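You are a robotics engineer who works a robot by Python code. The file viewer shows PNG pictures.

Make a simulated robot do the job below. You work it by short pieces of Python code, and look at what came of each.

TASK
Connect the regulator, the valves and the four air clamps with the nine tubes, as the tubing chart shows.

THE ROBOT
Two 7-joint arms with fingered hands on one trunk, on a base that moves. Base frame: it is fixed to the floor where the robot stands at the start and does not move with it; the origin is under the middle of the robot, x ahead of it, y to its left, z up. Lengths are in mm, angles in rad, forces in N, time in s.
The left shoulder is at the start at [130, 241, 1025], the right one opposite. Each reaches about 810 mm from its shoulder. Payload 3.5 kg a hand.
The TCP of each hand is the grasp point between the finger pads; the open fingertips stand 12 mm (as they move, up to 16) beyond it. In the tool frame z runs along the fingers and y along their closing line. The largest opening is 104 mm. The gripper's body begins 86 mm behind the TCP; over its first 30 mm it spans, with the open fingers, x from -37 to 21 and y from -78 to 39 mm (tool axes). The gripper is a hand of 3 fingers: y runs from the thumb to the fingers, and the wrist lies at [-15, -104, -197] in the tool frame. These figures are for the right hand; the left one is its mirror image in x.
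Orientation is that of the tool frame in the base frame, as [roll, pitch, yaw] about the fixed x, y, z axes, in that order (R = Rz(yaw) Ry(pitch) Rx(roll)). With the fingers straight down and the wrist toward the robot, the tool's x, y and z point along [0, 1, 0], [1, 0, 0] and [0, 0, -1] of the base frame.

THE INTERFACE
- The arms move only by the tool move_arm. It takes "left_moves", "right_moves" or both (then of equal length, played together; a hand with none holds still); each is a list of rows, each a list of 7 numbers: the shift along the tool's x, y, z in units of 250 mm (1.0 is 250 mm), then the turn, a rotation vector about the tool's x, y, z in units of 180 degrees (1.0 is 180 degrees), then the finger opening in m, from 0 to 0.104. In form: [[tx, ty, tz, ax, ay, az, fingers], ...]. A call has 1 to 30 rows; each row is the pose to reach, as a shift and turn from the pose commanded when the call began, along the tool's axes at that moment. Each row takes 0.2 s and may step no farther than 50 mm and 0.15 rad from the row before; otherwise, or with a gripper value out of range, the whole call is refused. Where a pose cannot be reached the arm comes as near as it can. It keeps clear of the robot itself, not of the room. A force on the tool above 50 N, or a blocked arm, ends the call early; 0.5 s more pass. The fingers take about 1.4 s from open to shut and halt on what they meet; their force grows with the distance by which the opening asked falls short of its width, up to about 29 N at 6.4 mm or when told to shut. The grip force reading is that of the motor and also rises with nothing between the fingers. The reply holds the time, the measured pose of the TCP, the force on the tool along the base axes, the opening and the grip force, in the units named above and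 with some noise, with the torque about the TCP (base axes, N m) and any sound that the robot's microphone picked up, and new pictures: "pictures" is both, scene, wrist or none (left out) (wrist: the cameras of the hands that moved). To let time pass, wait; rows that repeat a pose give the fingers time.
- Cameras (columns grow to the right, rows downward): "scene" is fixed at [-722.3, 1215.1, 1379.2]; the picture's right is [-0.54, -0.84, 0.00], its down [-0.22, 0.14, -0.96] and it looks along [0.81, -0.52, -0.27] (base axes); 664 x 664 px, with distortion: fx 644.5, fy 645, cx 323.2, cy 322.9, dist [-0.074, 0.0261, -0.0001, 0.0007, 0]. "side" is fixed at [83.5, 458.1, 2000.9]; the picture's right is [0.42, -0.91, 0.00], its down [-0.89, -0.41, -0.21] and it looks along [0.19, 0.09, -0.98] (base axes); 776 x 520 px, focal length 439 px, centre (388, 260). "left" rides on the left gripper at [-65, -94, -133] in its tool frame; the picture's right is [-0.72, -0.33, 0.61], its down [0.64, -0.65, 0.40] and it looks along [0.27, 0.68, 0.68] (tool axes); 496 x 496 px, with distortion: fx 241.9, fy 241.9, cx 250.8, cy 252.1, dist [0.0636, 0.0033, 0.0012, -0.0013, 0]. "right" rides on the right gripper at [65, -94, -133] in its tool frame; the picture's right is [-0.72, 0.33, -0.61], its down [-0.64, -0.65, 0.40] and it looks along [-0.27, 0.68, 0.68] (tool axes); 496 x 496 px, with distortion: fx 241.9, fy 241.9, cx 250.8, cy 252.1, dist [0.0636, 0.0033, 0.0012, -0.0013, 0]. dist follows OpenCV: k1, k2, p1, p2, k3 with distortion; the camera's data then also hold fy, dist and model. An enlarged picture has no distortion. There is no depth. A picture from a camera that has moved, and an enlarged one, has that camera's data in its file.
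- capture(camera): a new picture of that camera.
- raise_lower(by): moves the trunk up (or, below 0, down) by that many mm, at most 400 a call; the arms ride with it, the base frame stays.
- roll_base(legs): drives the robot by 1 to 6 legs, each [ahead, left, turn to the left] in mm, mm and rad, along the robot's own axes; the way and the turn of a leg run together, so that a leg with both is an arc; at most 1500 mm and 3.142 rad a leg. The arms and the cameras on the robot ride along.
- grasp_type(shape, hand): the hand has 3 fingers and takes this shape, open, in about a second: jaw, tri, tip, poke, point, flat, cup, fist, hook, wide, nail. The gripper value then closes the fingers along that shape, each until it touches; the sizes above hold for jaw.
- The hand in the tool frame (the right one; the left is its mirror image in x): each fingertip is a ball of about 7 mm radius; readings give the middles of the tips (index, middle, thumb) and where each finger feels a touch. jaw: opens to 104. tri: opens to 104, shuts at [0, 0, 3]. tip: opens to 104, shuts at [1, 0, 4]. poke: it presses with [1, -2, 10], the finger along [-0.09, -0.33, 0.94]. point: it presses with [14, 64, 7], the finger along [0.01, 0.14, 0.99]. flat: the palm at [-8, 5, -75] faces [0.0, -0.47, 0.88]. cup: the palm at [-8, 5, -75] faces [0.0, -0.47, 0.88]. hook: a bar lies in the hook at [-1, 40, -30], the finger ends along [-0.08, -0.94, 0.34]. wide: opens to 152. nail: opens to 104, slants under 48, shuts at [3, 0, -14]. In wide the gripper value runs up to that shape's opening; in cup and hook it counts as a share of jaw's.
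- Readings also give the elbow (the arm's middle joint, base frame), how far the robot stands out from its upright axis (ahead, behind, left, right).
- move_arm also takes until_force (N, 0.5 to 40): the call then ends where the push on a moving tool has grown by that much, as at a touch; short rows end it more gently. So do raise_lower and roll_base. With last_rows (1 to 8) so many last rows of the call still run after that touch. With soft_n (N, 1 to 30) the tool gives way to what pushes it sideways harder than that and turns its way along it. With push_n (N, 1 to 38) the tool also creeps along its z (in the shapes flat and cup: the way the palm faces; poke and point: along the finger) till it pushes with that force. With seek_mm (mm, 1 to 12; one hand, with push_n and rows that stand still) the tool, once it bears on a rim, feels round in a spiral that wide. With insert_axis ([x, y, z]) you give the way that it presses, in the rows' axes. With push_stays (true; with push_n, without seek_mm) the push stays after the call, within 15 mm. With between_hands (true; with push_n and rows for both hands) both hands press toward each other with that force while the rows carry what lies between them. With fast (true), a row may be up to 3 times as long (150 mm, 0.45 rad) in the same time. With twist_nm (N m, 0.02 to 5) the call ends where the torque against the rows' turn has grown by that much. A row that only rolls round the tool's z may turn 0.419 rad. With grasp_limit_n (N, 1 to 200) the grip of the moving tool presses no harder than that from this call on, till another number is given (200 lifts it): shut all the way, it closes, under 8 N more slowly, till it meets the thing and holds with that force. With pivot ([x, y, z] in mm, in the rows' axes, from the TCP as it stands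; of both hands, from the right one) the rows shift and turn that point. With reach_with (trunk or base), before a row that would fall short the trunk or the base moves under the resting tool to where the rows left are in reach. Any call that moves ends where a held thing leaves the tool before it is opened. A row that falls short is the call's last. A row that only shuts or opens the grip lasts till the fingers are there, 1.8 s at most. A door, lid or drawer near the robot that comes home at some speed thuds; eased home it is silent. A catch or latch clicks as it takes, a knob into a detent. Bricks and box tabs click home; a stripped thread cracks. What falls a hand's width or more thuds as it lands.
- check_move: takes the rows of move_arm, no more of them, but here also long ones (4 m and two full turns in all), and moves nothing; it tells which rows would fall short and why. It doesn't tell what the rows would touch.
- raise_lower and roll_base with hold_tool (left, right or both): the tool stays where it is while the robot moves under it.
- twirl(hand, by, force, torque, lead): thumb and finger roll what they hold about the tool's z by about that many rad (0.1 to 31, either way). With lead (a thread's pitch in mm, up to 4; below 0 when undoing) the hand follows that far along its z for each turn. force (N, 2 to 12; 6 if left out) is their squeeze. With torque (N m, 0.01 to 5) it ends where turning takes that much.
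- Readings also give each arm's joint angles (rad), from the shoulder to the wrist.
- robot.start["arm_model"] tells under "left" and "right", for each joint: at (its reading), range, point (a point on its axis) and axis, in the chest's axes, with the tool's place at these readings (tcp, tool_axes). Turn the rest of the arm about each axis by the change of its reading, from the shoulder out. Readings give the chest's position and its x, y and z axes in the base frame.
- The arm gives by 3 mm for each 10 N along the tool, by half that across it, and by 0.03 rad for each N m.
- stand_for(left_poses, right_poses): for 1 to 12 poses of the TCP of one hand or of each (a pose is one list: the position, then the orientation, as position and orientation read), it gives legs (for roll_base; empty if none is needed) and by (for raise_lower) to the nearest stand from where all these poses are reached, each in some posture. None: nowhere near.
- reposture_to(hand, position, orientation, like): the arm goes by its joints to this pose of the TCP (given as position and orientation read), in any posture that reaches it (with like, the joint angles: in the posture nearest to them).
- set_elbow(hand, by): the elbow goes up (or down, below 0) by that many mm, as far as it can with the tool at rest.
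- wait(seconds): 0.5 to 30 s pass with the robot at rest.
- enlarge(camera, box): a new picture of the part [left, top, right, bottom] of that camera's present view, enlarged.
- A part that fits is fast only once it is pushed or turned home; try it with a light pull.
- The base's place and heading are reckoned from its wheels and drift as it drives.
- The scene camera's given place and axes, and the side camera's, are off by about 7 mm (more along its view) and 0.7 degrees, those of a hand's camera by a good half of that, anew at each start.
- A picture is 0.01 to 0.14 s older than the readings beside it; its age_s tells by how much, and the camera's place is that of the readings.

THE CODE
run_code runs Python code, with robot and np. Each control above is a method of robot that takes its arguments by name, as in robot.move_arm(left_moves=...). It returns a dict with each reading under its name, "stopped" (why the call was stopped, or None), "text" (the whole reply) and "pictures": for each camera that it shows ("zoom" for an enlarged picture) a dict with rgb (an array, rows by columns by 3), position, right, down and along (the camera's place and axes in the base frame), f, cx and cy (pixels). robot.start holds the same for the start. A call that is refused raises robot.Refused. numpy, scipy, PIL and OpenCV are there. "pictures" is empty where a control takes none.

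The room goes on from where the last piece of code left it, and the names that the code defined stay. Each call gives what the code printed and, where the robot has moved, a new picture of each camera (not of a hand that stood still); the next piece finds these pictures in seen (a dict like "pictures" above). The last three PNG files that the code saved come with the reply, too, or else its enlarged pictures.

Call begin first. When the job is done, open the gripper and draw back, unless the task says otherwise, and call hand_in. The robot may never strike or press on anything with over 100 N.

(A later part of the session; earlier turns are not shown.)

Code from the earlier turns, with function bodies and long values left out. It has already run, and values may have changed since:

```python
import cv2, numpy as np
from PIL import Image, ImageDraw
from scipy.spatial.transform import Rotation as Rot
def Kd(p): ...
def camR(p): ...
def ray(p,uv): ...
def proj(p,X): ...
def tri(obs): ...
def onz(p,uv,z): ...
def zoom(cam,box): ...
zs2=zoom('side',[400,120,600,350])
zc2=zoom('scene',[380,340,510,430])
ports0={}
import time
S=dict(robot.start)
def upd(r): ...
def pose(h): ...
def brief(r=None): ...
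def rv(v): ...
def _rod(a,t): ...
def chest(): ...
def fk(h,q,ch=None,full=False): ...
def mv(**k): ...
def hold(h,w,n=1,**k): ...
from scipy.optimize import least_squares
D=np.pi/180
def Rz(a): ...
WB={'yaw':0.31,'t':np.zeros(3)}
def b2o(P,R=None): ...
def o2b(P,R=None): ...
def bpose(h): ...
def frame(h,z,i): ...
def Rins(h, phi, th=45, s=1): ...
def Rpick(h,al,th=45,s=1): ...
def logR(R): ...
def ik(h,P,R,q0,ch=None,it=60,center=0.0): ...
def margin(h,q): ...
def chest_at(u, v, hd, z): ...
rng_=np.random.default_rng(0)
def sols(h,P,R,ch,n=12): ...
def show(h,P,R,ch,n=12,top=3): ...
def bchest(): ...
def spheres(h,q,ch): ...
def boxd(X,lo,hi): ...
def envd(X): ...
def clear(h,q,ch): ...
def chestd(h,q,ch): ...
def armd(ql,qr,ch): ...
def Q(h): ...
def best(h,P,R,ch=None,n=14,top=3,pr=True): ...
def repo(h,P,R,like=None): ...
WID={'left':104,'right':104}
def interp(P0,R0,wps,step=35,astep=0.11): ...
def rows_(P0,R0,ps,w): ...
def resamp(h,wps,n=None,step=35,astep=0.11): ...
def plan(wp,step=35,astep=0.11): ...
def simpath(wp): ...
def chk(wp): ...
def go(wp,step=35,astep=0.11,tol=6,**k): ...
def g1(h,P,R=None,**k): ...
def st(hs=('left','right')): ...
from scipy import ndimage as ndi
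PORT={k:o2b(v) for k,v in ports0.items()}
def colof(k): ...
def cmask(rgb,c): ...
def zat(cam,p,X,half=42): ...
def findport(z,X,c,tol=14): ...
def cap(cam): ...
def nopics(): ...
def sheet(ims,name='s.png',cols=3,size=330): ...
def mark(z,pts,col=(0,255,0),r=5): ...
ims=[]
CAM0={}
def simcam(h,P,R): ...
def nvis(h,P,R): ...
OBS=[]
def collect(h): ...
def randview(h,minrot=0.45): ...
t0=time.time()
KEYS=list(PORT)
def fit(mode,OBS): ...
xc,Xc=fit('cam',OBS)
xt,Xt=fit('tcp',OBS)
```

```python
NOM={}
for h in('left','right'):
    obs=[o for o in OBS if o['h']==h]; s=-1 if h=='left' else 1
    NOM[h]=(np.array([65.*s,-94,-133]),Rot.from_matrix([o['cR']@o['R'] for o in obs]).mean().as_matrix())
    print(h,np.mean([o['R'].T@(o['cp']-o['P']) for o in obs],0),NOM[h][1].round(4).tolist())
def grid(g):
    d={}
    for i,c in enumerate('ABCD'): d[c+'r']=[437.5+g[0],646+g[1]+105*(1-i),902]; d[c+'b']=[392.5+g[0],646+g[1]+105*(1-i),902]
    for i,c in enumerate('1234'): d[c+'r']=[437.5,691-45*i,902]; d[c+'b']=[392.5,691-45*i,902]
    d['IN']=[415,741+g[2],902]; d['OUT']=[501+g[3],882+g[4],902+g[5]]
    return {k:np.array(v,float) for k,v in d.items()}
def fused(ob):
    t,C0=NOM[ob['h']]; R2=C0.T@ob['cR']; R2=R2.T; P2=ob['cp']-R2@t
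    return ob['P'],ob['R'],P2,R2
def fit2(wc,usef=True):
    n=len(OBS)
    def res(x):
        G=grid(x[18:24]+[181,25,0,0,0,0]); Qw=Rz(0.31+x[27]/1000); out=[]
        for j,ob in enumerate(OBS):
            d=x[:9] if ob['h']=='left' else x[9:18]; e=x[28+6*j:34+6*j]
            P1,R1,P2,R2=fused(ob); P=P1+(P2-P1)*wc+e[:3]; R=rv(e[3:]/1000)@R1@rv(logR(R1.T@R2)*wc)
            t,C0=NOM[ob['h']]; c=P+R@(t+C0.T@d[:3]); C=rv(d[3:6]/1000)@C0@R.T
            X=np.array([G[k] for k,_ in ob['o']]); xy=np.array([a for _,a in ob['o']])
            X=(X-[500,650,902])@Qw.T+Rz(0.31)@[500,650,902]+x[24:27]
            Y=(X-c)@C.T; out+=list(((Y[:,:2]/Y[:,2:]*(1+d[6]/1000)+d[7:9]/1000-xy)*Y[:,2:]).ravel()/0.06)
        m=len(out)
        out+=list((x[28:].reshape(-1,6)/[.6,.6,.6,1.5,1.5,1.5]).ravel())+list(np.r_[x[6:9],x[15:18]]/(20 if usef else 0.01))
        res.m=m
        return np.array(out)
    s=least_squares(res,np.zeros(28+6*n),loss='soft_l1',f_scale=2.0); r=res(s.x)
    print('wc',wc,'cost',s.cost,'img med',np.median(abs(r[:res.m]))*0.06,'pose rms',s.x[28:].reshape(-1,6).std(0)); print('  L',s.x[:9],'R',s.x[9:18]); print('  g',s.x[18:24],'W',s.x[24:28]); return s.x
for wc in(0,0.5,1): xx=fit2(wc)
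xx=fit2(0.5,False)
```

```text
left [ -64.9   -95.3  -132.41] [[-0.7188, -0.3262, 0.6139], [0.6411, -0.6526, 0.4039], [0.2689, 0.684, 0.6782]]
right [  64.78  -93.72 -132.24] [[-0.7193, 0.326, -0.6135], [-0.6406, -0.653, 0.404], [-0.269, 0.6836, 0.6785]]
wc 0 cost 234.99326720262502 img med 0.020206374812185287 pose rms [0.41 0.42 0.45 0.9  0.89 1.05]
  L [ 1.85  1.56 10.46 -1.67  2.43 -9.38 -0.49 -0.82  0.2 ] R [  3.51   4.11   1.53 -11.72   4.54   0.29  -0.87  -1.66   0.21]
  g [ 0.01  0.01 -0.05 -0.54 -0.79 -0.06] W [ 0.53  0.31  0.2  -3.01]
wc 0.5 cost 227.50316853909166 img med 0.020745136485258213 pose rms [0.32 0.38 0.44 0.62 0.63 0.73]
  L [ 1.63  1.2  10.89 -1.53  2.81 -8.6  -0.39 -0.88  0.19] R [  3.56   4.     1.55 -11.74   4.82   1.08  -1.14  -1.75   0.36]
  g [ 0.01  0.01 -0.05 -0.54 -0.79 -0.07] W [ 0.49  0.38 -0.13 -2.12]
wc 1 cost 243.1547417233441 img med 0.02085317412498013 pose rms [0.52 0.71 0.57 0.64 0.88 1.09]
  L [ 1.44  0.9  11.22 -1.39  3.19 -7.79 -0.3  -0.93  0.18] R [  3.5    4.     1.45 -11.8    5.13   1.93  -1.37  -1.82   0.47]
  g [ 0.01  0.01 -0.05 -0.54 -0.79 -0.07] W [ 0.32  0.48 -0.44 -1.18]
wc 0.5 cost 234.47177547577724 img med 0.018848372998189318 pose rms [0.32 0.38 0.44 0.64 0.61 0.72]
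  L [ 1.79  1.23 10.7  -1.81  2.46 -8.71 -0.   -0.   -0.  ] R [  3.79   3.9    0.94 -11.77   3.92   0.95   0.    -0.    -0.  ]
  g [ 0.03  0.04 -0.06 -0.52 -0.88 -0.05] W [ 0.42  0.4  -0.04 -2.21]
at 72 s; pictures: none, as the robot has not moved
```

```python
PORT=grid(xx[18:24]+[181,25,0,0,0,0]); PORT['OUT'][2]=902
WB['yaw']=0.31+xx[27]/1000; WB['t']=Rz(0.31)@[500,650,902]+xx[24:27]-Rz(WB['yaw'])@[500,650,902]
HE={}
for h,d in(('left',xx[:6]),('right',xx[9:15])):
    t,C0=NOM[h]; HE[h]=(t+C0.T@d[:3],rv(d[3:6]/1000)@C0); print(h,HE[h][0])
def withpose(p,c,C):
    q=dict(p); q['position']=np.array(c,float); q['right'],q['down'],q['along']=C; return q
def toolcam(h,p): return withpose(p,*HE[h])
def fpose(h,p):   # fused tool pose, bench frame
    P1,R1=pose(h); t,C0=NOM[h]; R2=camR(p).T@C0; P2=p['position']-R2@t
    return o2b((P1+P2)/2,R1@rv(logR(R1.T@R2)/2))
FIX={}
def B(cam,p):
    if cam in('scene','side'): return withpose(p,*FIX[cam])
    P,R=fpose(cam,p); t,C=HE[cam]; return withpose(p,P+R@t,C@R.T)
def capB(cam): return B(cam,cap(cam))
def zatB(cam,pB,X,half=42):
    z=zat(cam,pB,X,half); return None if z is None else withpose(z,pB['position'],camR(pB))
g1('right',[480,330,1080],Rins('right',-100,75,-1))
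for cam in('scene','side'):
    p=robot.start['pictures'][cam]; FIX[cam]=(o2b(p['position']),camR(p)@Rz(WB['yaw']))
    pB=capB(cam); O=[]
    for k in PORT:
        z=zatB(cam,pB,PORT[k],50 if cam=='scene' else 44); b=findport(z,PORT[k],colof(k),25)
        if b: O.append((k,(b[1]-[z['cx'],z['cy']])/z['f']))
    X=np.array([PORT[k] for k,_ in O]);xy=np.array([a for _,a in O]); c0,C0=FIX[cam]
    def res(x):
        Y=(X-c0-x[:3])@(rv(x[3:]/1000)@C0).T; return np.r_[((Y[:,:2]/Y[:,2:]-xy)*Y[:,2:]).ravel()/0.1,x/15]
    s=least_squares(res,np.zeros(6),loss='soft_l1',f_scale=2); print(cam,len(O),s.x,np.median(abs(res(s.x)[:-6]))*.1,abs(res(s.x)[:-6]).max()*.1)
    FIX[cam]=(c0+s.x[:3],rv(s.x[3:]/1000)@C0)
zs2B=B('side',zs2); zc2B=B('scene',zc2)
for a,b in [((215,425),(156,494)),((265,425),(215,446)),((298,435),(278,422)),((346,473),(423,398)),((389,477),(472,364)),((434,464),(481,323)),((463,442),(458,289)),((492,475),(558,285)),((528,498),(638,269))]:
    X,e=tri([(zs2B,a),(zc2B,b)]); print(X,round(e[0],1))
st(); nopics()
```

```text
left [ -62.62  -88.07 -124.14]
right [  59.53  -94.66 -133.11]
scene 18 [ 11.76   6.48   3.18  -3.28   0.94 -19.81] 0.03420830195479298 0.33288402128472644
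side 18 [ 1.51  7.81  4.26  7.45 -5.51 -4.94] 0.017007754350489197 0.4393550833050364
[340.74 332.71 846.46] 0.3
[347.92 274.81 846.11] 0.1
[340.85 235.38 845.7 ] 0.3
[303.62 176.54 846.69] 0.5
[305.29 126.91 846.48] 0.2
[326.54  75.92 845.71] 0.1
[355.31  43.87 846.7 ] 0.7
[321.48   8.14 845.57] 0.7
[300.29 -34.15 845.94] 0.6
left [ 498.8  929.  1098.2] F [0.5, -0.5, -0.7] w 103.8 g 0.1 q [-0.09  1.91  0.28  2.21  1.43 -0.86  1.16] m0.30 c196
right [ 481.2  328.  1082.6] F [-0.2, -0.4, -0.4] w 103.8 g 0.1 q [ 1.54  1.41 -1.21  2.35  1.21 -1.26  1.26] m0.16 c239
at 75 s; pictures: scene, right, side, blank.png
```

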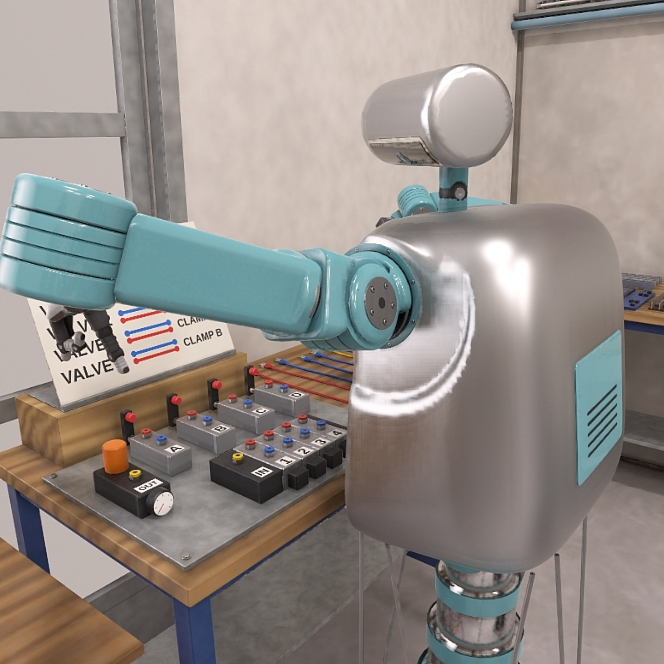

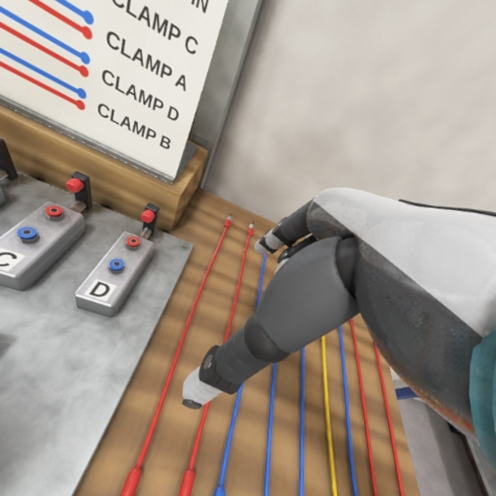

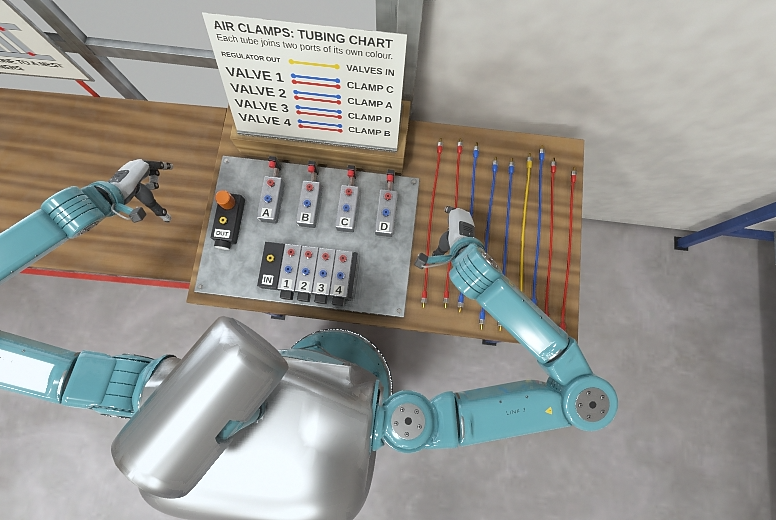

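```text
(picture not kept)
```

```python
def rect(z,O,ex,ey,hx,hy,s=6):
    xs=np.arange(-hx*s,hx*s)/s; ys=np.arange(-hy*s,hy*s)/s
    X=np.array(O,float)+xs[None,:,None]*np.array(ex,float)+ys[:,None,None]*np.array(ey,float)
    Y=(X-z['position'])@camR(z).T; uv=(Y[...,:2]/Y[...,2:]*z['f']+[z['cx'],z['cy']]).astype(np.float32)
    return cv2.remap(np.ascontiguousarray(z['rgb']),uv[...,0],uv[...,1],cv2.INTER_CUBIC)
def gridon(im,s=6,step=10):
    im=im.copy();H,W=im.shape[:2]; o=im.copy()
    for x in range((W//2)%(s*step),W,s*step): cv2.line(o,(x,0),(x,H),(0,255,0) if x==W//2 else (255,255,255),1)
    for y in range((H//2)%(s*step),H,s*step): cv2.line(o,(0,y),(W,y),(0,255,0) if y==H//2 else (255,255,255),1)
    return cv2.addWeighted(im,0.6,o,0.4,0)
g1('right',[400,300,980],Rins('right',-100,80,-1)@rv([0.7,0,0]))
pB=capB('right'); z=zatB('right',pB,[365,333,846],70)
im=rect(z,[370,333,846],[1,0,0],[0,-1,0],40,15,12); Image.fromarray(gridon(im,12,5)).save('a.png'); print(pB['position'])
Image.fromarray(z['rgb']).save('b.png')
```

```text
[ 419.65  328.61 1148.27]
at 77 s; pictures: scene, right, side, a.png, b.png
```

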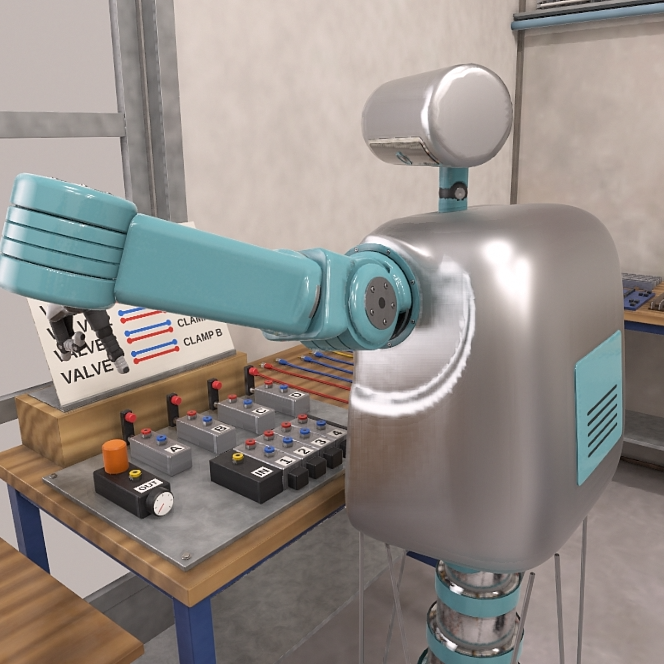

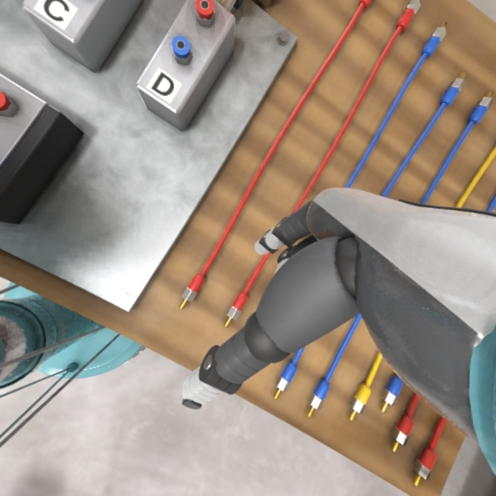

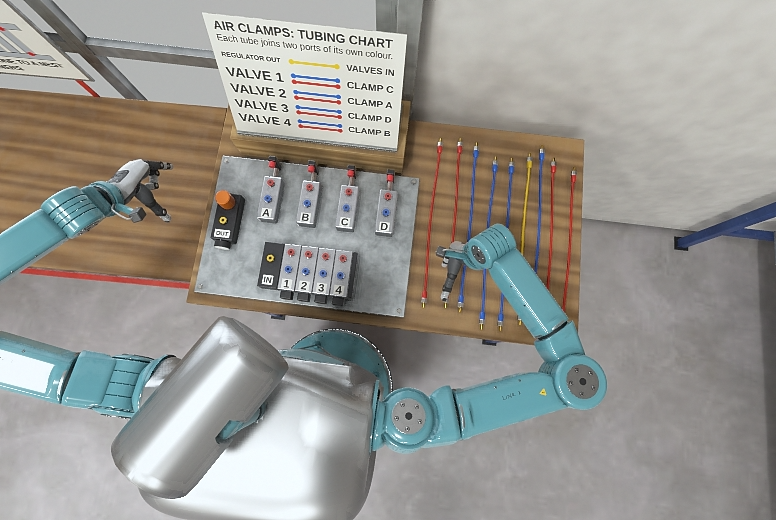

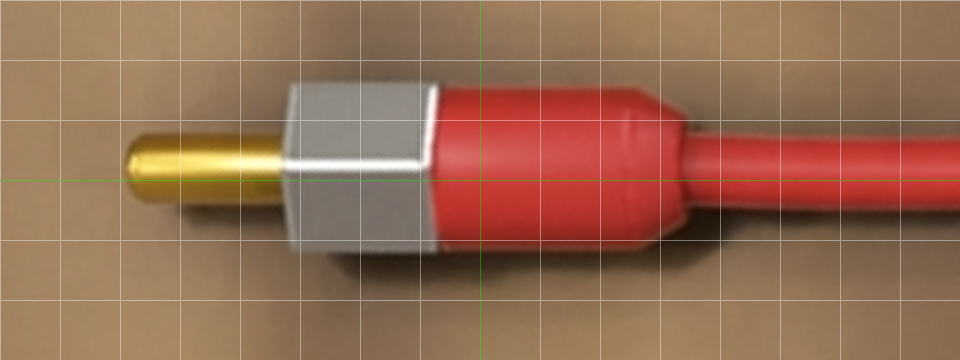

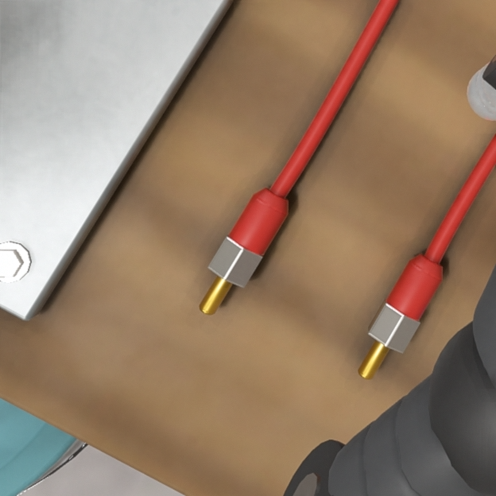

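```python
from scipy.optimize import minimize
PARTS=[('pin',[(0,1.3),(0.7,2.4),(2,3),(14,3)]),('nut',[(14,7.4),(26,7.4)]),('sl',[(26,6.75),(43,6.75),(47,4.3)]),('tube',[(47,3),(53,3)])]
_an=np.linspace(0,2*np.pi,20,endpoint=False)
def zproj(z,X):
    Y=(np.asarray(X)-z['position'])@np.array([z['right'],z['down'],z['along']]).T; return Y[...,:2]/Y[...,2:]*z['f']+[z['cx'],z['cy']]
def hulls(z,tip,a):   # a points from the body toward the pin tip
    e1=np.cross(a,[0.3,0.5,0.81]);e1/=np.linalg.norm(e1);e2=np.cross(a,e1); C=np.outer(np.cos(_an),e1)+np.outer(np.sin(_an),e2)
    L=[(n,cv2.convexHull(zproj(z,np.vstack([tip-a*s+C*r for s,r in pr])).astype(np.float32))[:,0]) for n,pr in PARTS]
    return L[::-1] if (z['position']-(tip-20*a))@a>0 else L
def brass(rgb):
    hsv=cv2.cvtColor(cv2.GaussianBlur(np.ascontiguousarray(rgb),(0,0),0.8),cv2.COLOR_RGB2HSV); H,Sa,V=[hsv[...,i].astype(int) for i in range(3)]
    m=(H>=19)&(H<33)&((Sa>135)|((Sa>70)&(V>215)))&(V>55)
    return cv2.morphologyEx(m.astype(np.uint8),cv2.MORPH_CLOSE,np.ones((3,3),np.uint8))>0
def smask(rgb,c):
    hsv=cv2.cvtColor(cv2.GaussianBlur(np.ascontiguousarray(rgb),(0,0),0.8),cv2.COLOR_RGB2HSV); H,Sa,V=[hsv[...,i].astype(int) for i in range(3)]
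    if c=='r': return ((H<7)|(H>170))&(Sa>90)&(V>45)
    if c=='b': return (H>100)&(H<125)&(Sa>85)&(V>45)
    return (H>=20)&(H<35)&(Sa>130)&(V>90)
def prep(z,c,occ=None,blur=1.2):
    mp=brass(z['rgb']).astype(np.float32)*2-1; ms=smask(z['rgb'],c).astype(np.float32)*2-1
    if occ is not None: mp[occ]=0; ms[occ]=0
    return dict(z=z,mp=cv2.GaussianBlur(mp,(0,0),blur),ms=cv2.GaussianBlur(ms,(0,0),blur))
def score(V,tip,a):
    z=V['z']; L=hulls(z,tip,a); al=np.vstack([h for _,h in L]); H,W=V['mp'].shape
    x0,y0=np.clip(np.floor(al.min(0))-1,0,[W-2,H-2]).astype(int); x1,y1=np.clip(np.ceil(al.max(0))+2,[x0+1,y0+1],[W,H]).astype(int)
    k=3; im=np.zeros(((y1-y0)*k,(x1-x0)*k,2),np.uint8)
    for n,h in L:
        cv2.fillConvexPoly(im,np.round(((h-[x0,y0]+0.5)*k-0.5)*16).astype(np.int32),{'pin':(255,0),'nut':(0,0)}.get(n,(0,255)),cv2.LINE_8,4)
    im=cv2.resize(im,(x1-x0,y1-y0),interpolation=cv2.INTER_AREA)/255.
    sc_=z['f']/((tip-20*a-z['position'])@z['along'])
    return (2*(im[...,0]*V['mp'][y0:y1,x0:x1]).sum()+(im[...,1]*V['ms'][y0:y1,x0:x1]).sum())/sc_**2
def drawplug(z,tip,a,crop=None):
    im=np.ascontiguousarray(z['rgb']).copy(); k=1
    if crop:
        c=zproj(z,tip-23*a); sc_=z['f']/((tip-20*a-z['position'])@z['along']); k=330/(2*crop*sc_); M=np.array([[k,0,165-k*c[0]],[0,k,165-k*c[1]]]); im=cv2.warpAffine(im,M,(330,330),flags=cv2.INTER_CUBIC)
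    for n,h in hulls(z,tip,a)[:]:
        if crop: h=h*k+M[:,2]
        cv2.polylines(im,[np.round(h*16).astype(np.int32)],True,(0,255,0),1,cv2.LINE_AA,4)
    return im
def nm(f,x0,sc_):
    x0=np.array(x0,float); s=minimize(f,x0,method='Nelder-Mead',options=dict(initial_simplex=np.vstack([x0,x0+np.diag(sc_)]),xatol=0.03,fatol=0.05,maxfev=500)); return s.x,-s.fun
def dirv(al): return np.array([np.cos(al*D),np.sin(al*D),0])
ZP=846.2
def fitlying(Vs,tip0,al0,rng=8,arng=0):
    def mk(x):
        a=dirv(x[2]); return np.array([x[0],x[1],ZP])+a*22,a
    f=lambda x:-sum(score(V,*mk(x)) for V in Vs)
    c=np.array(tip0,float)-22*dirv(al0); g=np.arange(-rng,rng+.1,4)
    c0=min(([c[0]+i,c[1]+j,al0+k] for i in g for j in g for k in np.arange(-arng,arng+.1,15)),key=f)
    x,s=nm(f,c0,[2,2,6]); x,s=nm(f,x,[.7,.7,2]); return mk(x)[0],x[2],s
TC='rrbbbybrr'
near_px=[(215,425),(265,425),(298,435),(346,473),(389,477),(434,464),(463,442),(492,475),(528,498)]
far_px=[(254,42),(299,41),(335,50),(378,84),(415,85),(455,76),(484,57),(510,86),(556,107)]
g1('right',[560,480,1080],Rins('right',-100,75,-1))
PL={}; ims=[]; pB=capB('side')
for i in range(9):
    for e,px,al in(('n',near_px[i],180),('f',far_px[i],0)):
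        t0=onz(zs2B,px,ZP); z=zatB('side',pB,t0-20*dirv(al),44)
        tip,al,s=fitlying([prep(z,TC[i])],t0,al,4); PL[i,e]=(tip,al); print(i,e,tip.round(1),round(al,1),round(s),end=' | '); ims.append(drawplug(z,tip,dirv(al),32))
    print('len %.0f'%np.linalg.norm(PL[i,'n'][0]-PL[i,'f'][0]))
sheet(ims,cols=6,size=170)
```

```text
0 n [340.9 333.8 846.2] 179.8 382 | 0 f [829.  333.7 846.2] 0.1 367 | len 488
1 n [347.8 275.8 846.2] 180.3 390 | 1 f [836.  277.4 846.2] 0.1 374 | len 488
2 n [340.5 236.6 846.2] 179.7 369 | 2 f [828.8 229.6 846.2] -1.3 364 | len 488
3 n [335.  168.  846.2] 190.6 -176 | 3 f [791.7 173.2 846.2] -0.7 370 | len 457
4 n [327.7 152.  846.2] 124.0 -472 | 4 f [793.3 127.4 846.2] -0.5 368 | len 466
5 n [352.3 103.9 846.2] 119.7 -469 | 5 f [814.5  77.8 846.2] -0.1 397 | len 463
6 n [372.5  74.8 846.2] 128.5 -467 | 6 f [843.2  44.  846.2] -0.5 365 | len 472
7 n [320.1  10.  846.2] 178.4 -141 | 7 f [808.8   9.4 846.2] -0.5 381 | len 489
8 n [299.4 -33.3 846.2] 178.6 424 | 8 f [787.6 -49.2 846.2] -2.3 394 | len 488
at 79 s; pictures: scene, right, side, s.png
```

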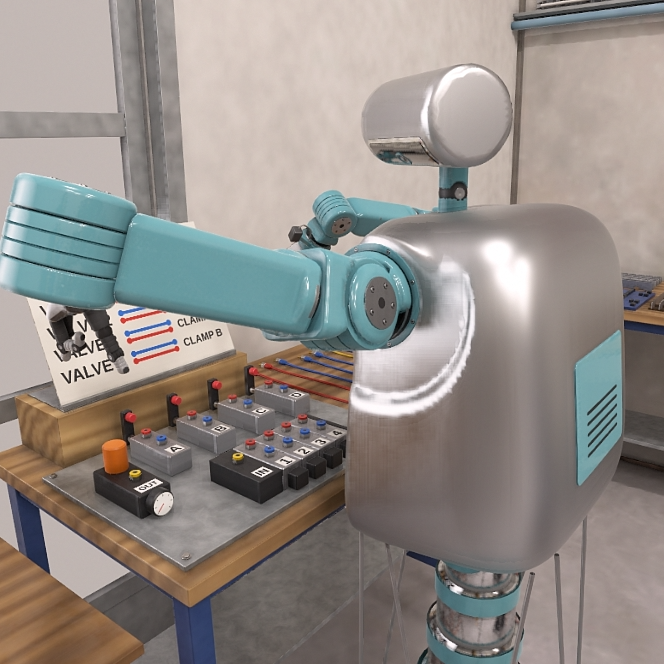

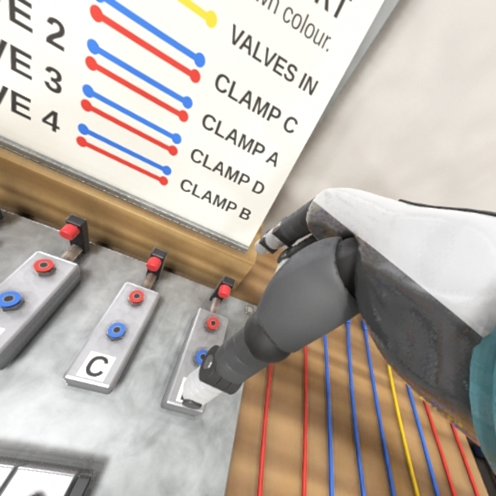

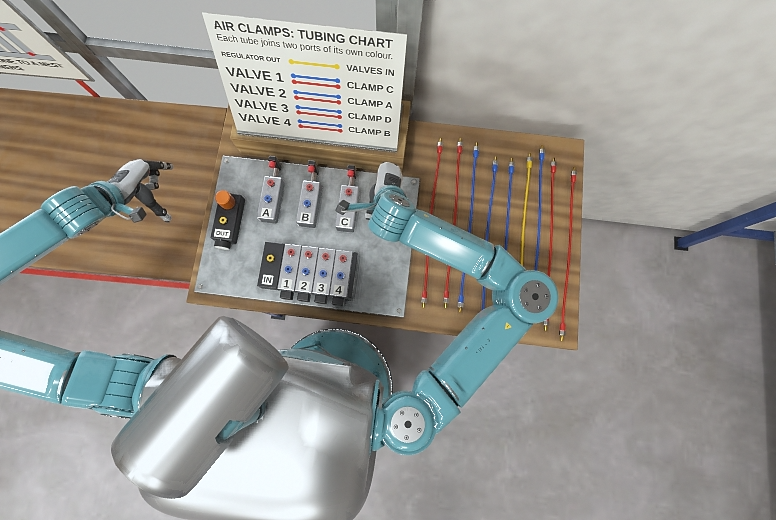

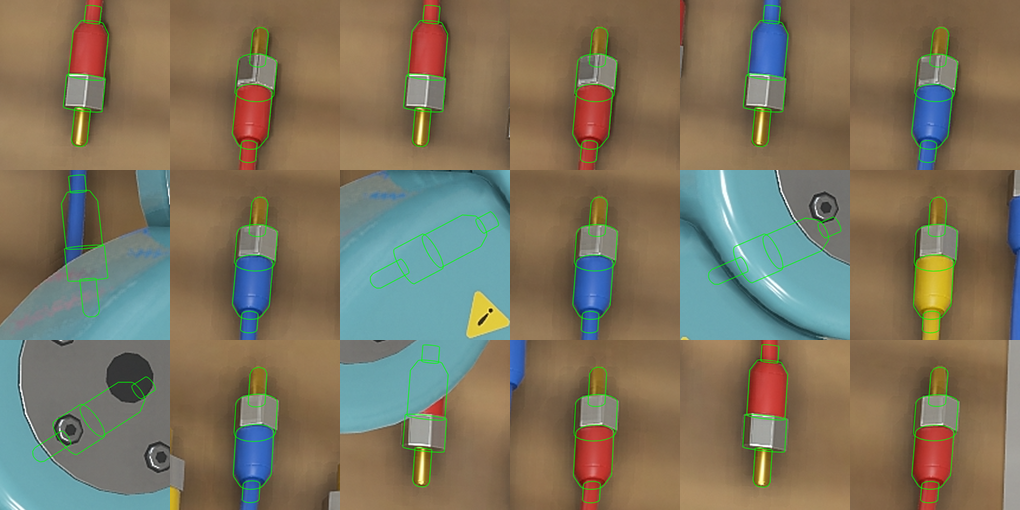

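```python
for i in range(3,8):
    tip,al,s=fitlying([prep(zs2B,TC[i])],onz(zs2B,near_px[i],ZP),180,4); PL[i,'n']=(tip,al); print(i,tip,al,s)
_envd0=envd
def envd(X):
    Y=X-[2,6,9]; d=[boxd(X,[283,-88,0],[885,2500,839.5]),boxd(X,[340,520,0],[465,775,902]),boxd(X,[520,430,0],[650,805,902]),boxd(X,[655,445,0],[690,790,928]),boxd(X,[420,850,0],[580,912,902]),boxd(X,[528,860,0],[575,905,935]),boxd(X,[700,430,0],[880,885,944]),890-X[:,0]]
    t=np.array([118,0,283.]);t/=np.linalg.norm(t); n=np.array([t[2],0,-t[0]]); Y=Y-[732,0,934]
    d.append(boxd(np.column_stack([Y@t,Y[:,1],Y@n]),[0,444,0],[307,868,60]))
    return np.min(d,0)
SG=22.0
def gpose(h,i,e,th=45,dz=0):
    tip,al=PL[i,e]; s=1 if e=='n' else -1; R=Rpick(h,al,th,s)
    return tip-SG*dirv(al)+[0,0,dz]-R[:,2]*3,R
def ipose(h,k,phi,s,th=45,dz=0):
    R=Rins(h,phi,th,s); return PORT[k]+[0,0,SG-14+dz]-R[:,2]*3,R
def armclear(h,q,ch):
    X,r=spheres(h,q,ch); return (envd(X)-r)[:8].min()
QN={'n':np.array([1.2,0.3,-1.5,1.6,1.8,-1.3,-0.4]),'f':np.array([1.3,0.6,-1.6,1.2,0.4,-0.3,0.05]),'v':np.array([1.17,0.32,-1.63,2.1,0.23,-1.08,0]),'c':np.array([1.1,1.0,-1.3,1.7,1.6,-0.4,0.6])}
def ev(h,P,R,q0,ch):
    q,e=ik(h,P,R,q0,ch,it=30,center=0.15); return q,e,margin(h,q),armclear(h,q,ch),chestd(h,q,ch)
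def evs(items,ch):
    o=[ev(h,P,R,q0,ch) for h,(P,R),q0 in items]
    return min(min(m,0.7)*100-10*e+min(c-40,0)+min(d-30,0) for q,e,m,c,d in o),o
res=[]
for z in(1100,1160,1220):
  for hd in(0,-10,-20,-30):
    for dv in(-80,0,80,160):
        ch=chest_at(55,333+dv,hd,z); s,o=evs([('right',gpose('right',0,'n'),QN['n']),('left',gpose('left',0,'f'),QN['f'])],ch); res.append((s,z,hd,dv,o))
for s,z,hd,dv,o in sorted(res,key=lambda r:-r[0])[:6]: print(round(s),z,hd,dv,*[(q,round(c),round(d)) for q,e,m,c,d in o])
res=[]
for z in(1100,1160,1220):
  for hd in(0,-15,-30):
    for v in(550,630,710,790):
      for ph in(180,210,240):
        ch=chest_at(55,v,hd,z); s,o=evs([('right',ipose('right','4r',ph,1,dz=30),QN['v']),('left',ipose('left','Br',70,-1,dz=30),QN['c'])],ch); res.append((s,z,hd,v,ph,o))
for s,z,hd,v,ph,o in sorted(res,key=lambda r:-r[0])[:14]: print(round(s),z,hd,v,ph,*[(q,round(c),round(d)) for q,e,m,c,d in o])
```

```text
3 [303.82 177.53 846.2 ] 179.74068123563814 305.222285622445
4 [304.98 129.2  846.2 ] 179.58371187063068 242.68140770566885
5 [326.82  78.12 846.2 ] 180.0732919929777 222.4473460070249
6 [355.21  45.01 846.2 ] 180.28871602959794 292.435158580174
7 [320.69  10.44 846.2 ] 179.82589724447394 196.85065357700577
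22 1160 -30 80 (array([ 1.25, -0.15, -1.44,  0.98,  2.01, -1.64, -0.72]), 64, 41) (array([ 1.43,  0.88, -1.63,  1.44,  0.71, -0.39, -0.2 ]), -8, 174)
22 1100 -20 0 (array([ 1.31, -0.02, -1.35,  1.4 ,  1.99, -1.45, -0.31]), 61, 62) (array([ 1.69,  0.89, -1.73,  1.56,  1.05, -0.4 , -0.49]), -8, 176)
22 1100 -30 160 (array([ 1.42,  0.1 , -1.4 ,  1.28,  2.14, -1.68, -0.61]), 64, 81) (array([ 1.59,  0.76, -1.56,  1.49,  0.75, -0.61, -0.18]), -8, 162)
22 1100 -10 0 (array([ 1.27,  0.23, -1.3 ,  1.64,  1.96, -1.36, -0.2 ]), 51, 94) (array([ 1.76,  0.55, -1.82,  1.32,  1.29, -0.34, -0.66]), -8, 138)
22 1160 -20 80 (array([ 1.2 ,  0.14, -1.38,  1.29,  2.  , -1.53, -0.58]), 64, 78) (array([ 1.54,  0.55, -1.77,  1.19,  0.94, -0.31, -0.36]), -8, 139)
22 1100 -30 80 (array([ 1.38, -0.08, -1.4 ,  1.24,  2.07, -1.6 , -0.5 ]), 64, 57) (array([ 1.58,  1.  , -1.58,  1.65,  0.8 , -0.54, -0.25]), -8, 186)
52 1100 -15 550 240 (array([ 1.6 ,  0.36, -1.36,  1.93,  2.03, -0.97, -1.75]), 132, 114) (array([ 1.26,  1.46, -1.07,  2.  ,  1.94, -0.66,  0.49]), 76, 220)
50 1160 -30 550 210 (array([ 1.72,  0.1 , -1.77,  1.9 ,  1.6 , -0.42, -1.16]), 134, 81) (array([ 1.45,  1.84, -1.65,  2.01,  2.35, -0.43, -0.02]), 76, 221)
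49 1100 -15 790 240 (array([ 1.53,  0.97, -1.22,  1.88,  2.37, -1.4 , -2.28]), 132, 176) (array([ 1.45,  0.75, -1.21,  1.93,  1.06, -0.84,  1.39]), 74, 161)
49 1100 -15 710 240 (array([ 1.53,  0.8 , -1.23,  1.97,  2.27, -1.24, -2.09]), 132, 155) (array([ 1.43,  1.01, -1.2 ,  2.03,  1.26, -0.74,  1.22]), 76, 187)
48 1220 -15 550 210 (array([ 1.56,  0.39, -1.88,  2.04,  1.06, -0.35, -0.75]), 134, 120) (array([ 0.89,  1.23, -1.06,  1.72,  1.96, -0.52,  0.19]), 76, 206)
47 1220 0 790 240 (array([ 1.77,  1.27, -2.09,  1.86, -0.59,  1.08,  0.33]), 132, 198) (array([ 1.26,  0.22, -1.38,  1.25,  1.3 , -0.56,  0.84]), 76, 93)
47 1160 0 790 240 (array([ 2.01,  1.37, -2.1 ,  2.  , -0.61,  1.16,  0.5 ]), 132, 183) (array([ 1.39,  0.28, -1.35,  1.44,  1.21, -0.67,  1.04]), 76, 104)
46 1100 -15 630 240 (array([ 1.55,  0.59, -1.28,  1.99,  2.14, -1.1 , -1.9 ]), 132, 134) (array([ 1.39,  1.25, -1.17,  2.05,  1.56, -0.66,  0.91]), 76, 208)
45 1220 -30 790 180 (array([ 1.62,  0.72, -1.93,  2.06,  1.16, -0.27, -0.84]), 121, 158) (array([ 0.99,  1.06, -1.18,  1.9 ,  0.8 , -0.52,  1.49]), 76, 189)
43 1220 -30 790 240 (array([ 1.75,  0.31, -2.14,  1.23, -0.28,  1.28,  0.13]), 132, 110) (array([ 0.99,  1.06, -1.18,  1.9 ,  0.8 , -0.52,  1.49]), 76, 189)
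42 1220 -30 630 180 (array([ 1.27,  0.32, -1.63,  2.09,  0.59, -0.76, -0.36]), 121, 90) (array([ 0.91,  1.53, -1.28,  1.97,  1.78, -0.18,  0.54]), 76, 223)
41 1160 -30 790 240 (array([ 1.96,  0.37, -2.16,  1.41, -0.21,  1.25,  0.21]), 132, 115) (array([ 1.15,  1.15, -1.16,  2.06,  0.9 , -0.64,  1.52]), 76, 199)
41 1160 -30 630 210 (array([ 1.62,  0.35, -1.67,  1.96,  1.8 , -0.56, -1.5 ]), 134, 114) (array([ 1.09,  1.67, -1.27,  2.11,  1.75, -0.29,  0.67]), 76, 225)
40 1100 -30 550 210 (array([ 1.77,  0.1 , -1.55,  1.99,  1.51, -0.63, -0.99]), 134, 64) (array([ 1.58,  1.97, -1.51,  2.11,  2.25, -0.59,  0.18]), 76, 215)
at 79 s; pictures: none, as the robot has not moved
```

```python
def bbase():
    x,y,a=S['robot x, y, heading']; p=o2b([x,y,0]); return p[0],p[1],(a-WB['yaw'])/D
def drive(u,v,hd,minc=35,turnfirst=False,dry=False):
    u0,v0,h0=bbase(); c,C=bchest(); rel=(Rz(-h0*D)@(c-[u0,v0,0]),Rz(-h0*D)@C); hm=hd if turnfirst else h0
    ks=[(u0,v0,h0),(u0,v0,hd) if turnfirst else (u,v,h0),(u,v,hd)]; cm=999
    for a,b in zip(ks,ks[1:]):
        for t in np.linspace(0,1,12):
            x=np.array(a)+(np.array(b)-a)*t; ch=(np.r_[x[:2],0]+Rz(x[2]*D)@rel[0],Rz(x[2]*D)@rel[1])
            cm=min(cm,*[clear(h,Q(h),ch) for h in('left','right')])
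    d=Rz(-hm*D)@[u-u0,v-v0,0]; legs=[]
    if np.hypot(*d[:2])>3: legs.append([float(d[0]),float(d[1]),0])
    if abs(hd-h0)>0.5: legs.insert(0 if turnfirst else len(legs),[0,0,float((hd-h0)*D)])
    print('drive clearance %.0f'%cm,np.round(legs,2).tolist())
    if cm<minc or dry: return False
    r=upd(robot.roll_base(legs=legs)); print('base',np.round(bbase(),1),r['stopped']); return not r['stopped']
def trunk(z,**k):
    d=z-S['chest position'][2]
    if abs(d)>8: r=upd(robot.raise_lower(by=float(d),**k)); print('chest z',S['chest position'][2],r['stopped'])
go({'left':[([500,850,1090],None)],'right':[([520,380,1090],None)]})
if drive(55,275,20): trunk(1160)
st()
wp={'left':[(gpose('left',0,'n',dz=130))],'right':[(gpose('right',0,'f',dz=130))]}
simpath(wp); print(chk(wp)['text'])
```

```text
drive clearance 175 [[11.85, -335.76, 0.0], [0.0, 0.0, 0.35]]
base [ 59.1 274.2  19.6] None
chest z 1162.4 None
left [ 404.   648.3 1033.1] F [0.7, -0.3, -0.1] w 103.8 g 0.0 q [-0.2   2.16  0.41  2.38  1.26 -0.79  1.63] m0.13 c150
right [ 579.9  210.  1033.9] F [0.3, 0.2, -0.5] w 103.8 g 0.1 q [ 1.22  1.06 -0.72  2.31  1.08 -1.61  1.28] m0.20 c202
  sim left marg 0.02 clear 116 chest 124 err 269.6 [-1.13  2.55  1.22  1.6   2.77 -1.18 -0.7 ]
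  sim right marg 0.24 clear 69 chest 147 err 0.0 [ 1.48  0.62 -1.23  1.33  1.1  -0.74 -0.77]
  arms 198 rows 20
left hand would fall short: row 7, 8, 9 (row 7: joint 1, 2 at its end (1 is at the shoulder); short by 10.0 mm and 0.07 rad; another posture of the arm reaches the last pose; with reach_with the robot looks for a place from which the rows are in reach)
left fingertips at the last pose, as now bent (base frame): [[262.0, 375.0, 975.0], [283.0, 447.0, 1004.0], [227.0, 488.0, 975.0]]
right fingertips at the last pose, as now bent (base frame): [[648.0, 619.0, 976.0], [640.0, 551.0, 1017.0], [684.0, 507.0, 976.0]]
at 85 s; pictures: scene, right, left, side
```

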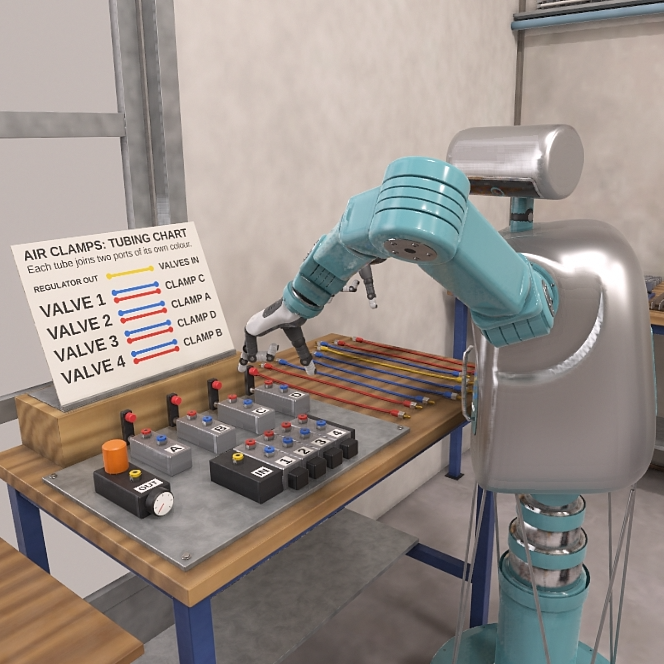

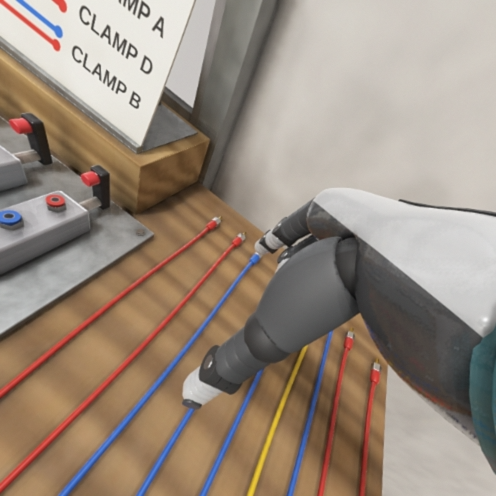

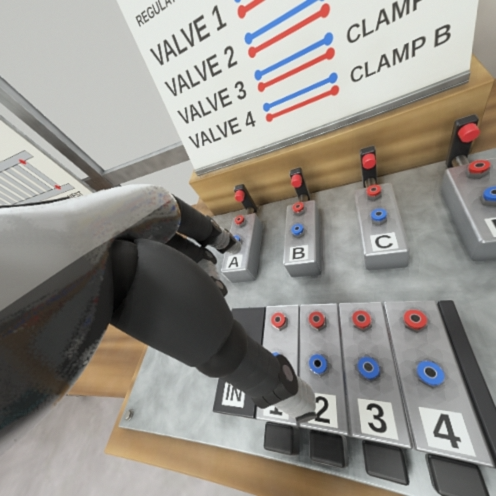

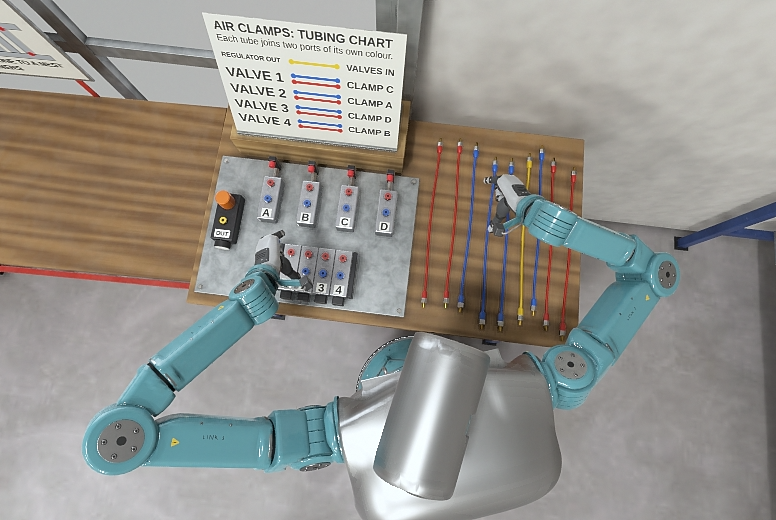

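```python
def portobs(h,keys=None,tol=16,nmax=8):
    pB=capB(h); O=[]; ks=sorted(keys or [k for k in PORT if k not in DONE],key=lambda k:np.linalg.norm(PORT[k]-pB['position']))
    for k in ks:
        z=zatB(h,pB,PORT[k])
        if z is None: continue
        b=findport(z,PORT[k],colof(k),tol)
        if b: O.append((k,ray(z,b[1])))
        if len(O)>=nmax: break
    return O
def shiftW(dx,piv):   # true bench point = Rz(dyaw)(old-piv)+piv+d
    Qd=Rz(dx[3]); o=b2o(piv); WB['yaw']-=dx[3]; WB['t']=o-Rz(WB['yaw'])@(np.array(piv)+dx[:3])
def reloc(hs=('left','right'),apply=True,tol=16):
    O=[(h,k,r) for h in hs for k,r in portobs(h,tol=tol)]
    if len(O)<3: print('reloc: few ports',len(O)); return None
    piv=np.array([500,620,902.])
    def res(x):
        Qd=Rz(x[3]/300); out=[]
        for h,k,(o,v) in O: out+=list(np.cross(PORT[k]-(Qd@(o-piv)+piv+x[:3]),Qd@v)/0.5)
        return np.r_[out,x/[10,10,0.2,6]]
    s=least_squares(res,np.zeros(4),loss='soft_l1'); r=np.linalg.norm(res(s.x)[:-4].reshape(-1,3),axis=1)*.5
    x=s.x*[1,1,0,1/300]; print('reloc',{h:sum(o[0]==h for o in O) for h in hs},s.x[:3],'yaw mrad %.1f'%(x[3]*1000),'res med %.2f max %.2f'%(np.median(r),r.max()))
    if apply: shiftW(x,piv)
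    return x
DONE=set()
reloc(); reloc(apply=False)
P,R=gpose('left',0,'n',dz=220); qs=best('left',P,R)
g1('left',[420,620,1130]); nopics()
```

```text
reloc {'left': 8, 'right': 1} [-2.53  9.29 -0.02] yaw mrad 7.2 res med 0.23 max 0.57
reloc {'left': 8, 'right': 2} [-0.02  0.08  0.  ] yaw mrad 0.7 res med 0.26 max 0.66
    left [ 2.09  0.09 -1.93  1.43 -0.16  1.33  2.45] m0.49 c220 ch78 elbow [ 320.  630. 1255.]
    left [ 1.53  0.08 -1.16  1.43  2.25 -1.64 -0.16] m0.36 c149 ch81 elbow [ 332.  630. 1109.]
at 87 s; pictures: scene, left, side, blank.png
```

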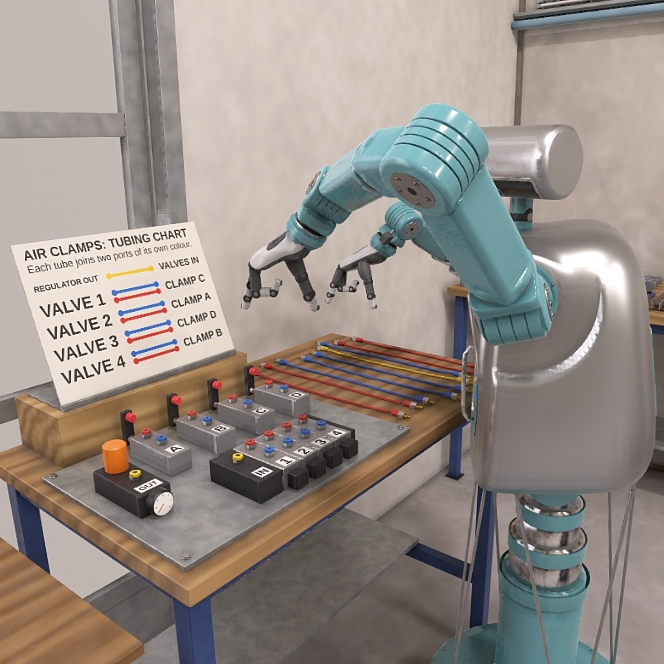

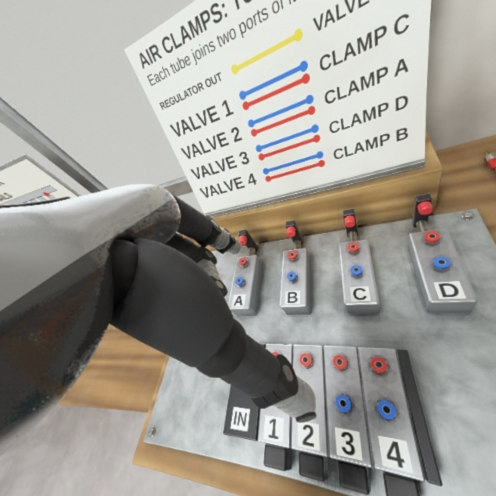

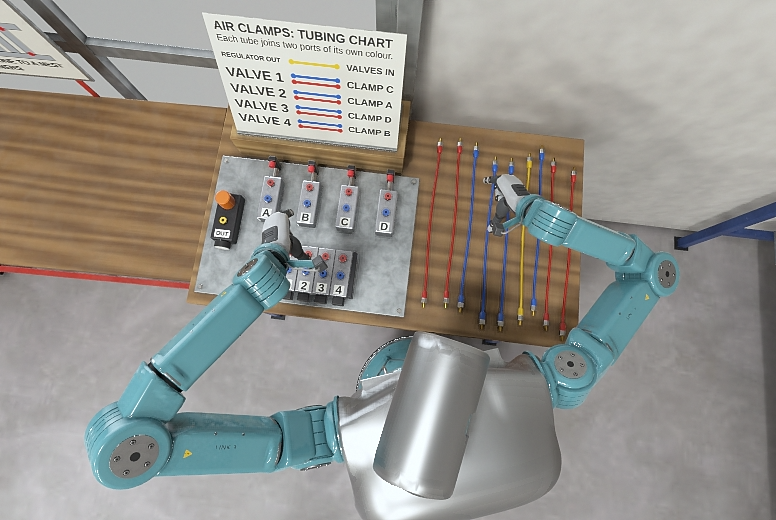

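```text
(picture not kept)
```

```python
r=repo('left',P,R,like=qs[1]); print(r['stopped']); st(['left'])
WID['left']=WID['right']=30
wp={'left':[(gpose('left',0,'n',dz=60))],'right':[(gpose('right',0,'f',dz=130)),(gpose('right',0,'f',dz=60))]}
res,ad=simpath(wp); c=chk(wp)['text']; print(c.split('\n')[0])
if c.startswith('every'): go(wp)
upd(robot.wait(seconds=1)); st(); print(S['left_fingertips'],S['right_fingertips'])
```

```text
None
left [ 364.9  334.4 1070.1] F [-0.2, 0.2, 0.3] w 103.8 g 0.1 q [ 1.55  0.09 -1.19  1.43  2.28 -1.62 -0.17] m0.39 c152
  sim left marg 0.39 clear 71 chest 77 err 0.0 [ 1.29  0.1  -1.33  1.35  2.06 -1.54 -0.44]
  sim right marg 0.25 clear 49 chest 147 err 0.0 [ 1.34  0.63 -1.23  1.31  1.03 -0.62 -0.78]
  arms 66 rows 18
every row is in reach
left [366.  334.2 906.7] F [0.8, 0.9, 0.0] w 27.8 g 0.0 q [ 1.29  0.09 -1.34  1.34  2.06 -1.54 -0.45] m0.47 c71
right [802.9 331.7 908.6] F [-0.6, -0.1, 0.1] w 29.6 g 0.1 q [ 1.31  0.63 -1.18  1.32  1.   -0.66 -0.78] m1.03 c51
[[-0.4, 20.5, 4.1], [9.3, -4.0, -47.3], [0.1, -23.9, 3.4]] [[-0.2, 21.3, 4.4], [-8.4, -4.3, -47.3], [0.4, -23.3, 2.9]]
at 97 s; pictures: scene, right, left, side
```

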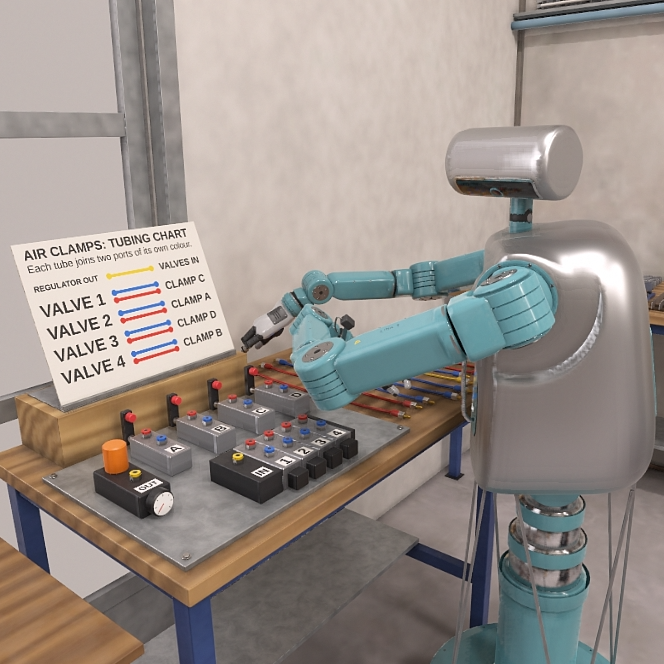

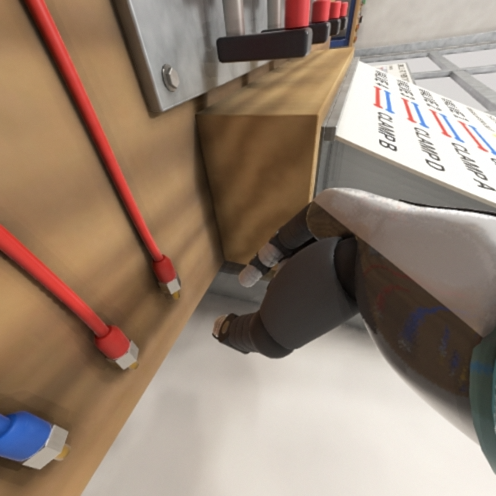

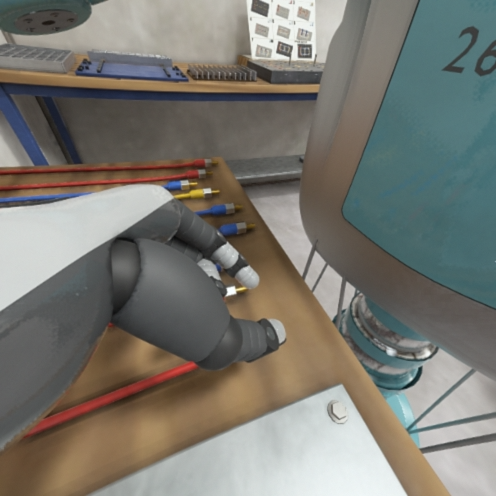

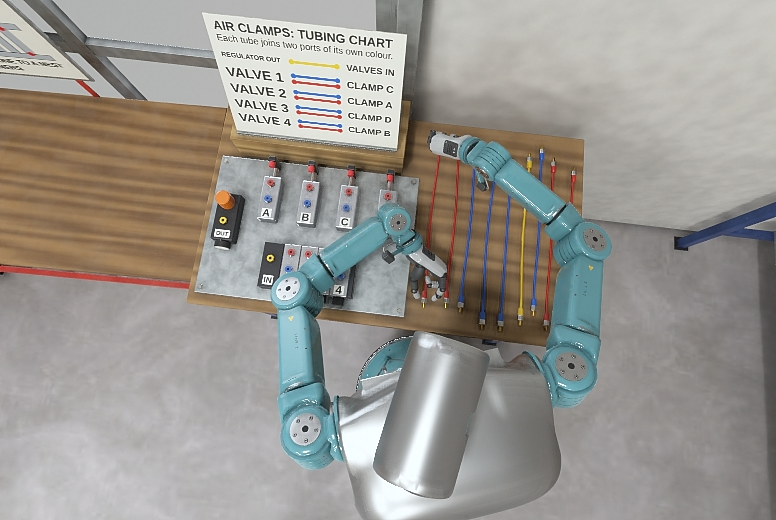

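```python
def plugoff(h,items,show=True):
    pB=capB(h); Vs=[]
    for i,e in items:
        tip,al=PL[i,e]; z=zatB(h,pB,tip-22*dirv(al),46)
        if z is not None: Vs.append((prep(z,TC[i]),tip,dirv(al)))
    f=lambda x:-sum(score(V,tip+x,a) for V,tip,a in Vs)+(x[2]/0.7)**2
    x0=min(([i,j,0] for i in(-5,0,5) for j in(-5,0,5)),key=lambda x:f(np.array(x,float)))
    x,s=nm(f,x0,[2,2,1]); print(h,'plugs seen at offset',x,[round(score(V,tip+x,a)) for V,tip,a in Vs])
    return x,[drawplug(V['z'],tip+x,a,36) for V,tip,a in Vs]
xl,i1=plugoff('left',[(3,'n'),(4,'n'),(5,'n')]); xr,i2=plugoff('right',[(0,'f'),(1,'f'),(2,'f')]); sheet(i1+i2,size=250)
```

```text
left plugs seen at offset [-1.23 -3.25 -0.88] [294, 339, 327]
right plugs seen at offset [ 0.83  1.28 -0.11] [319, 358, 362]
at 97 s; pictures: s.png
```

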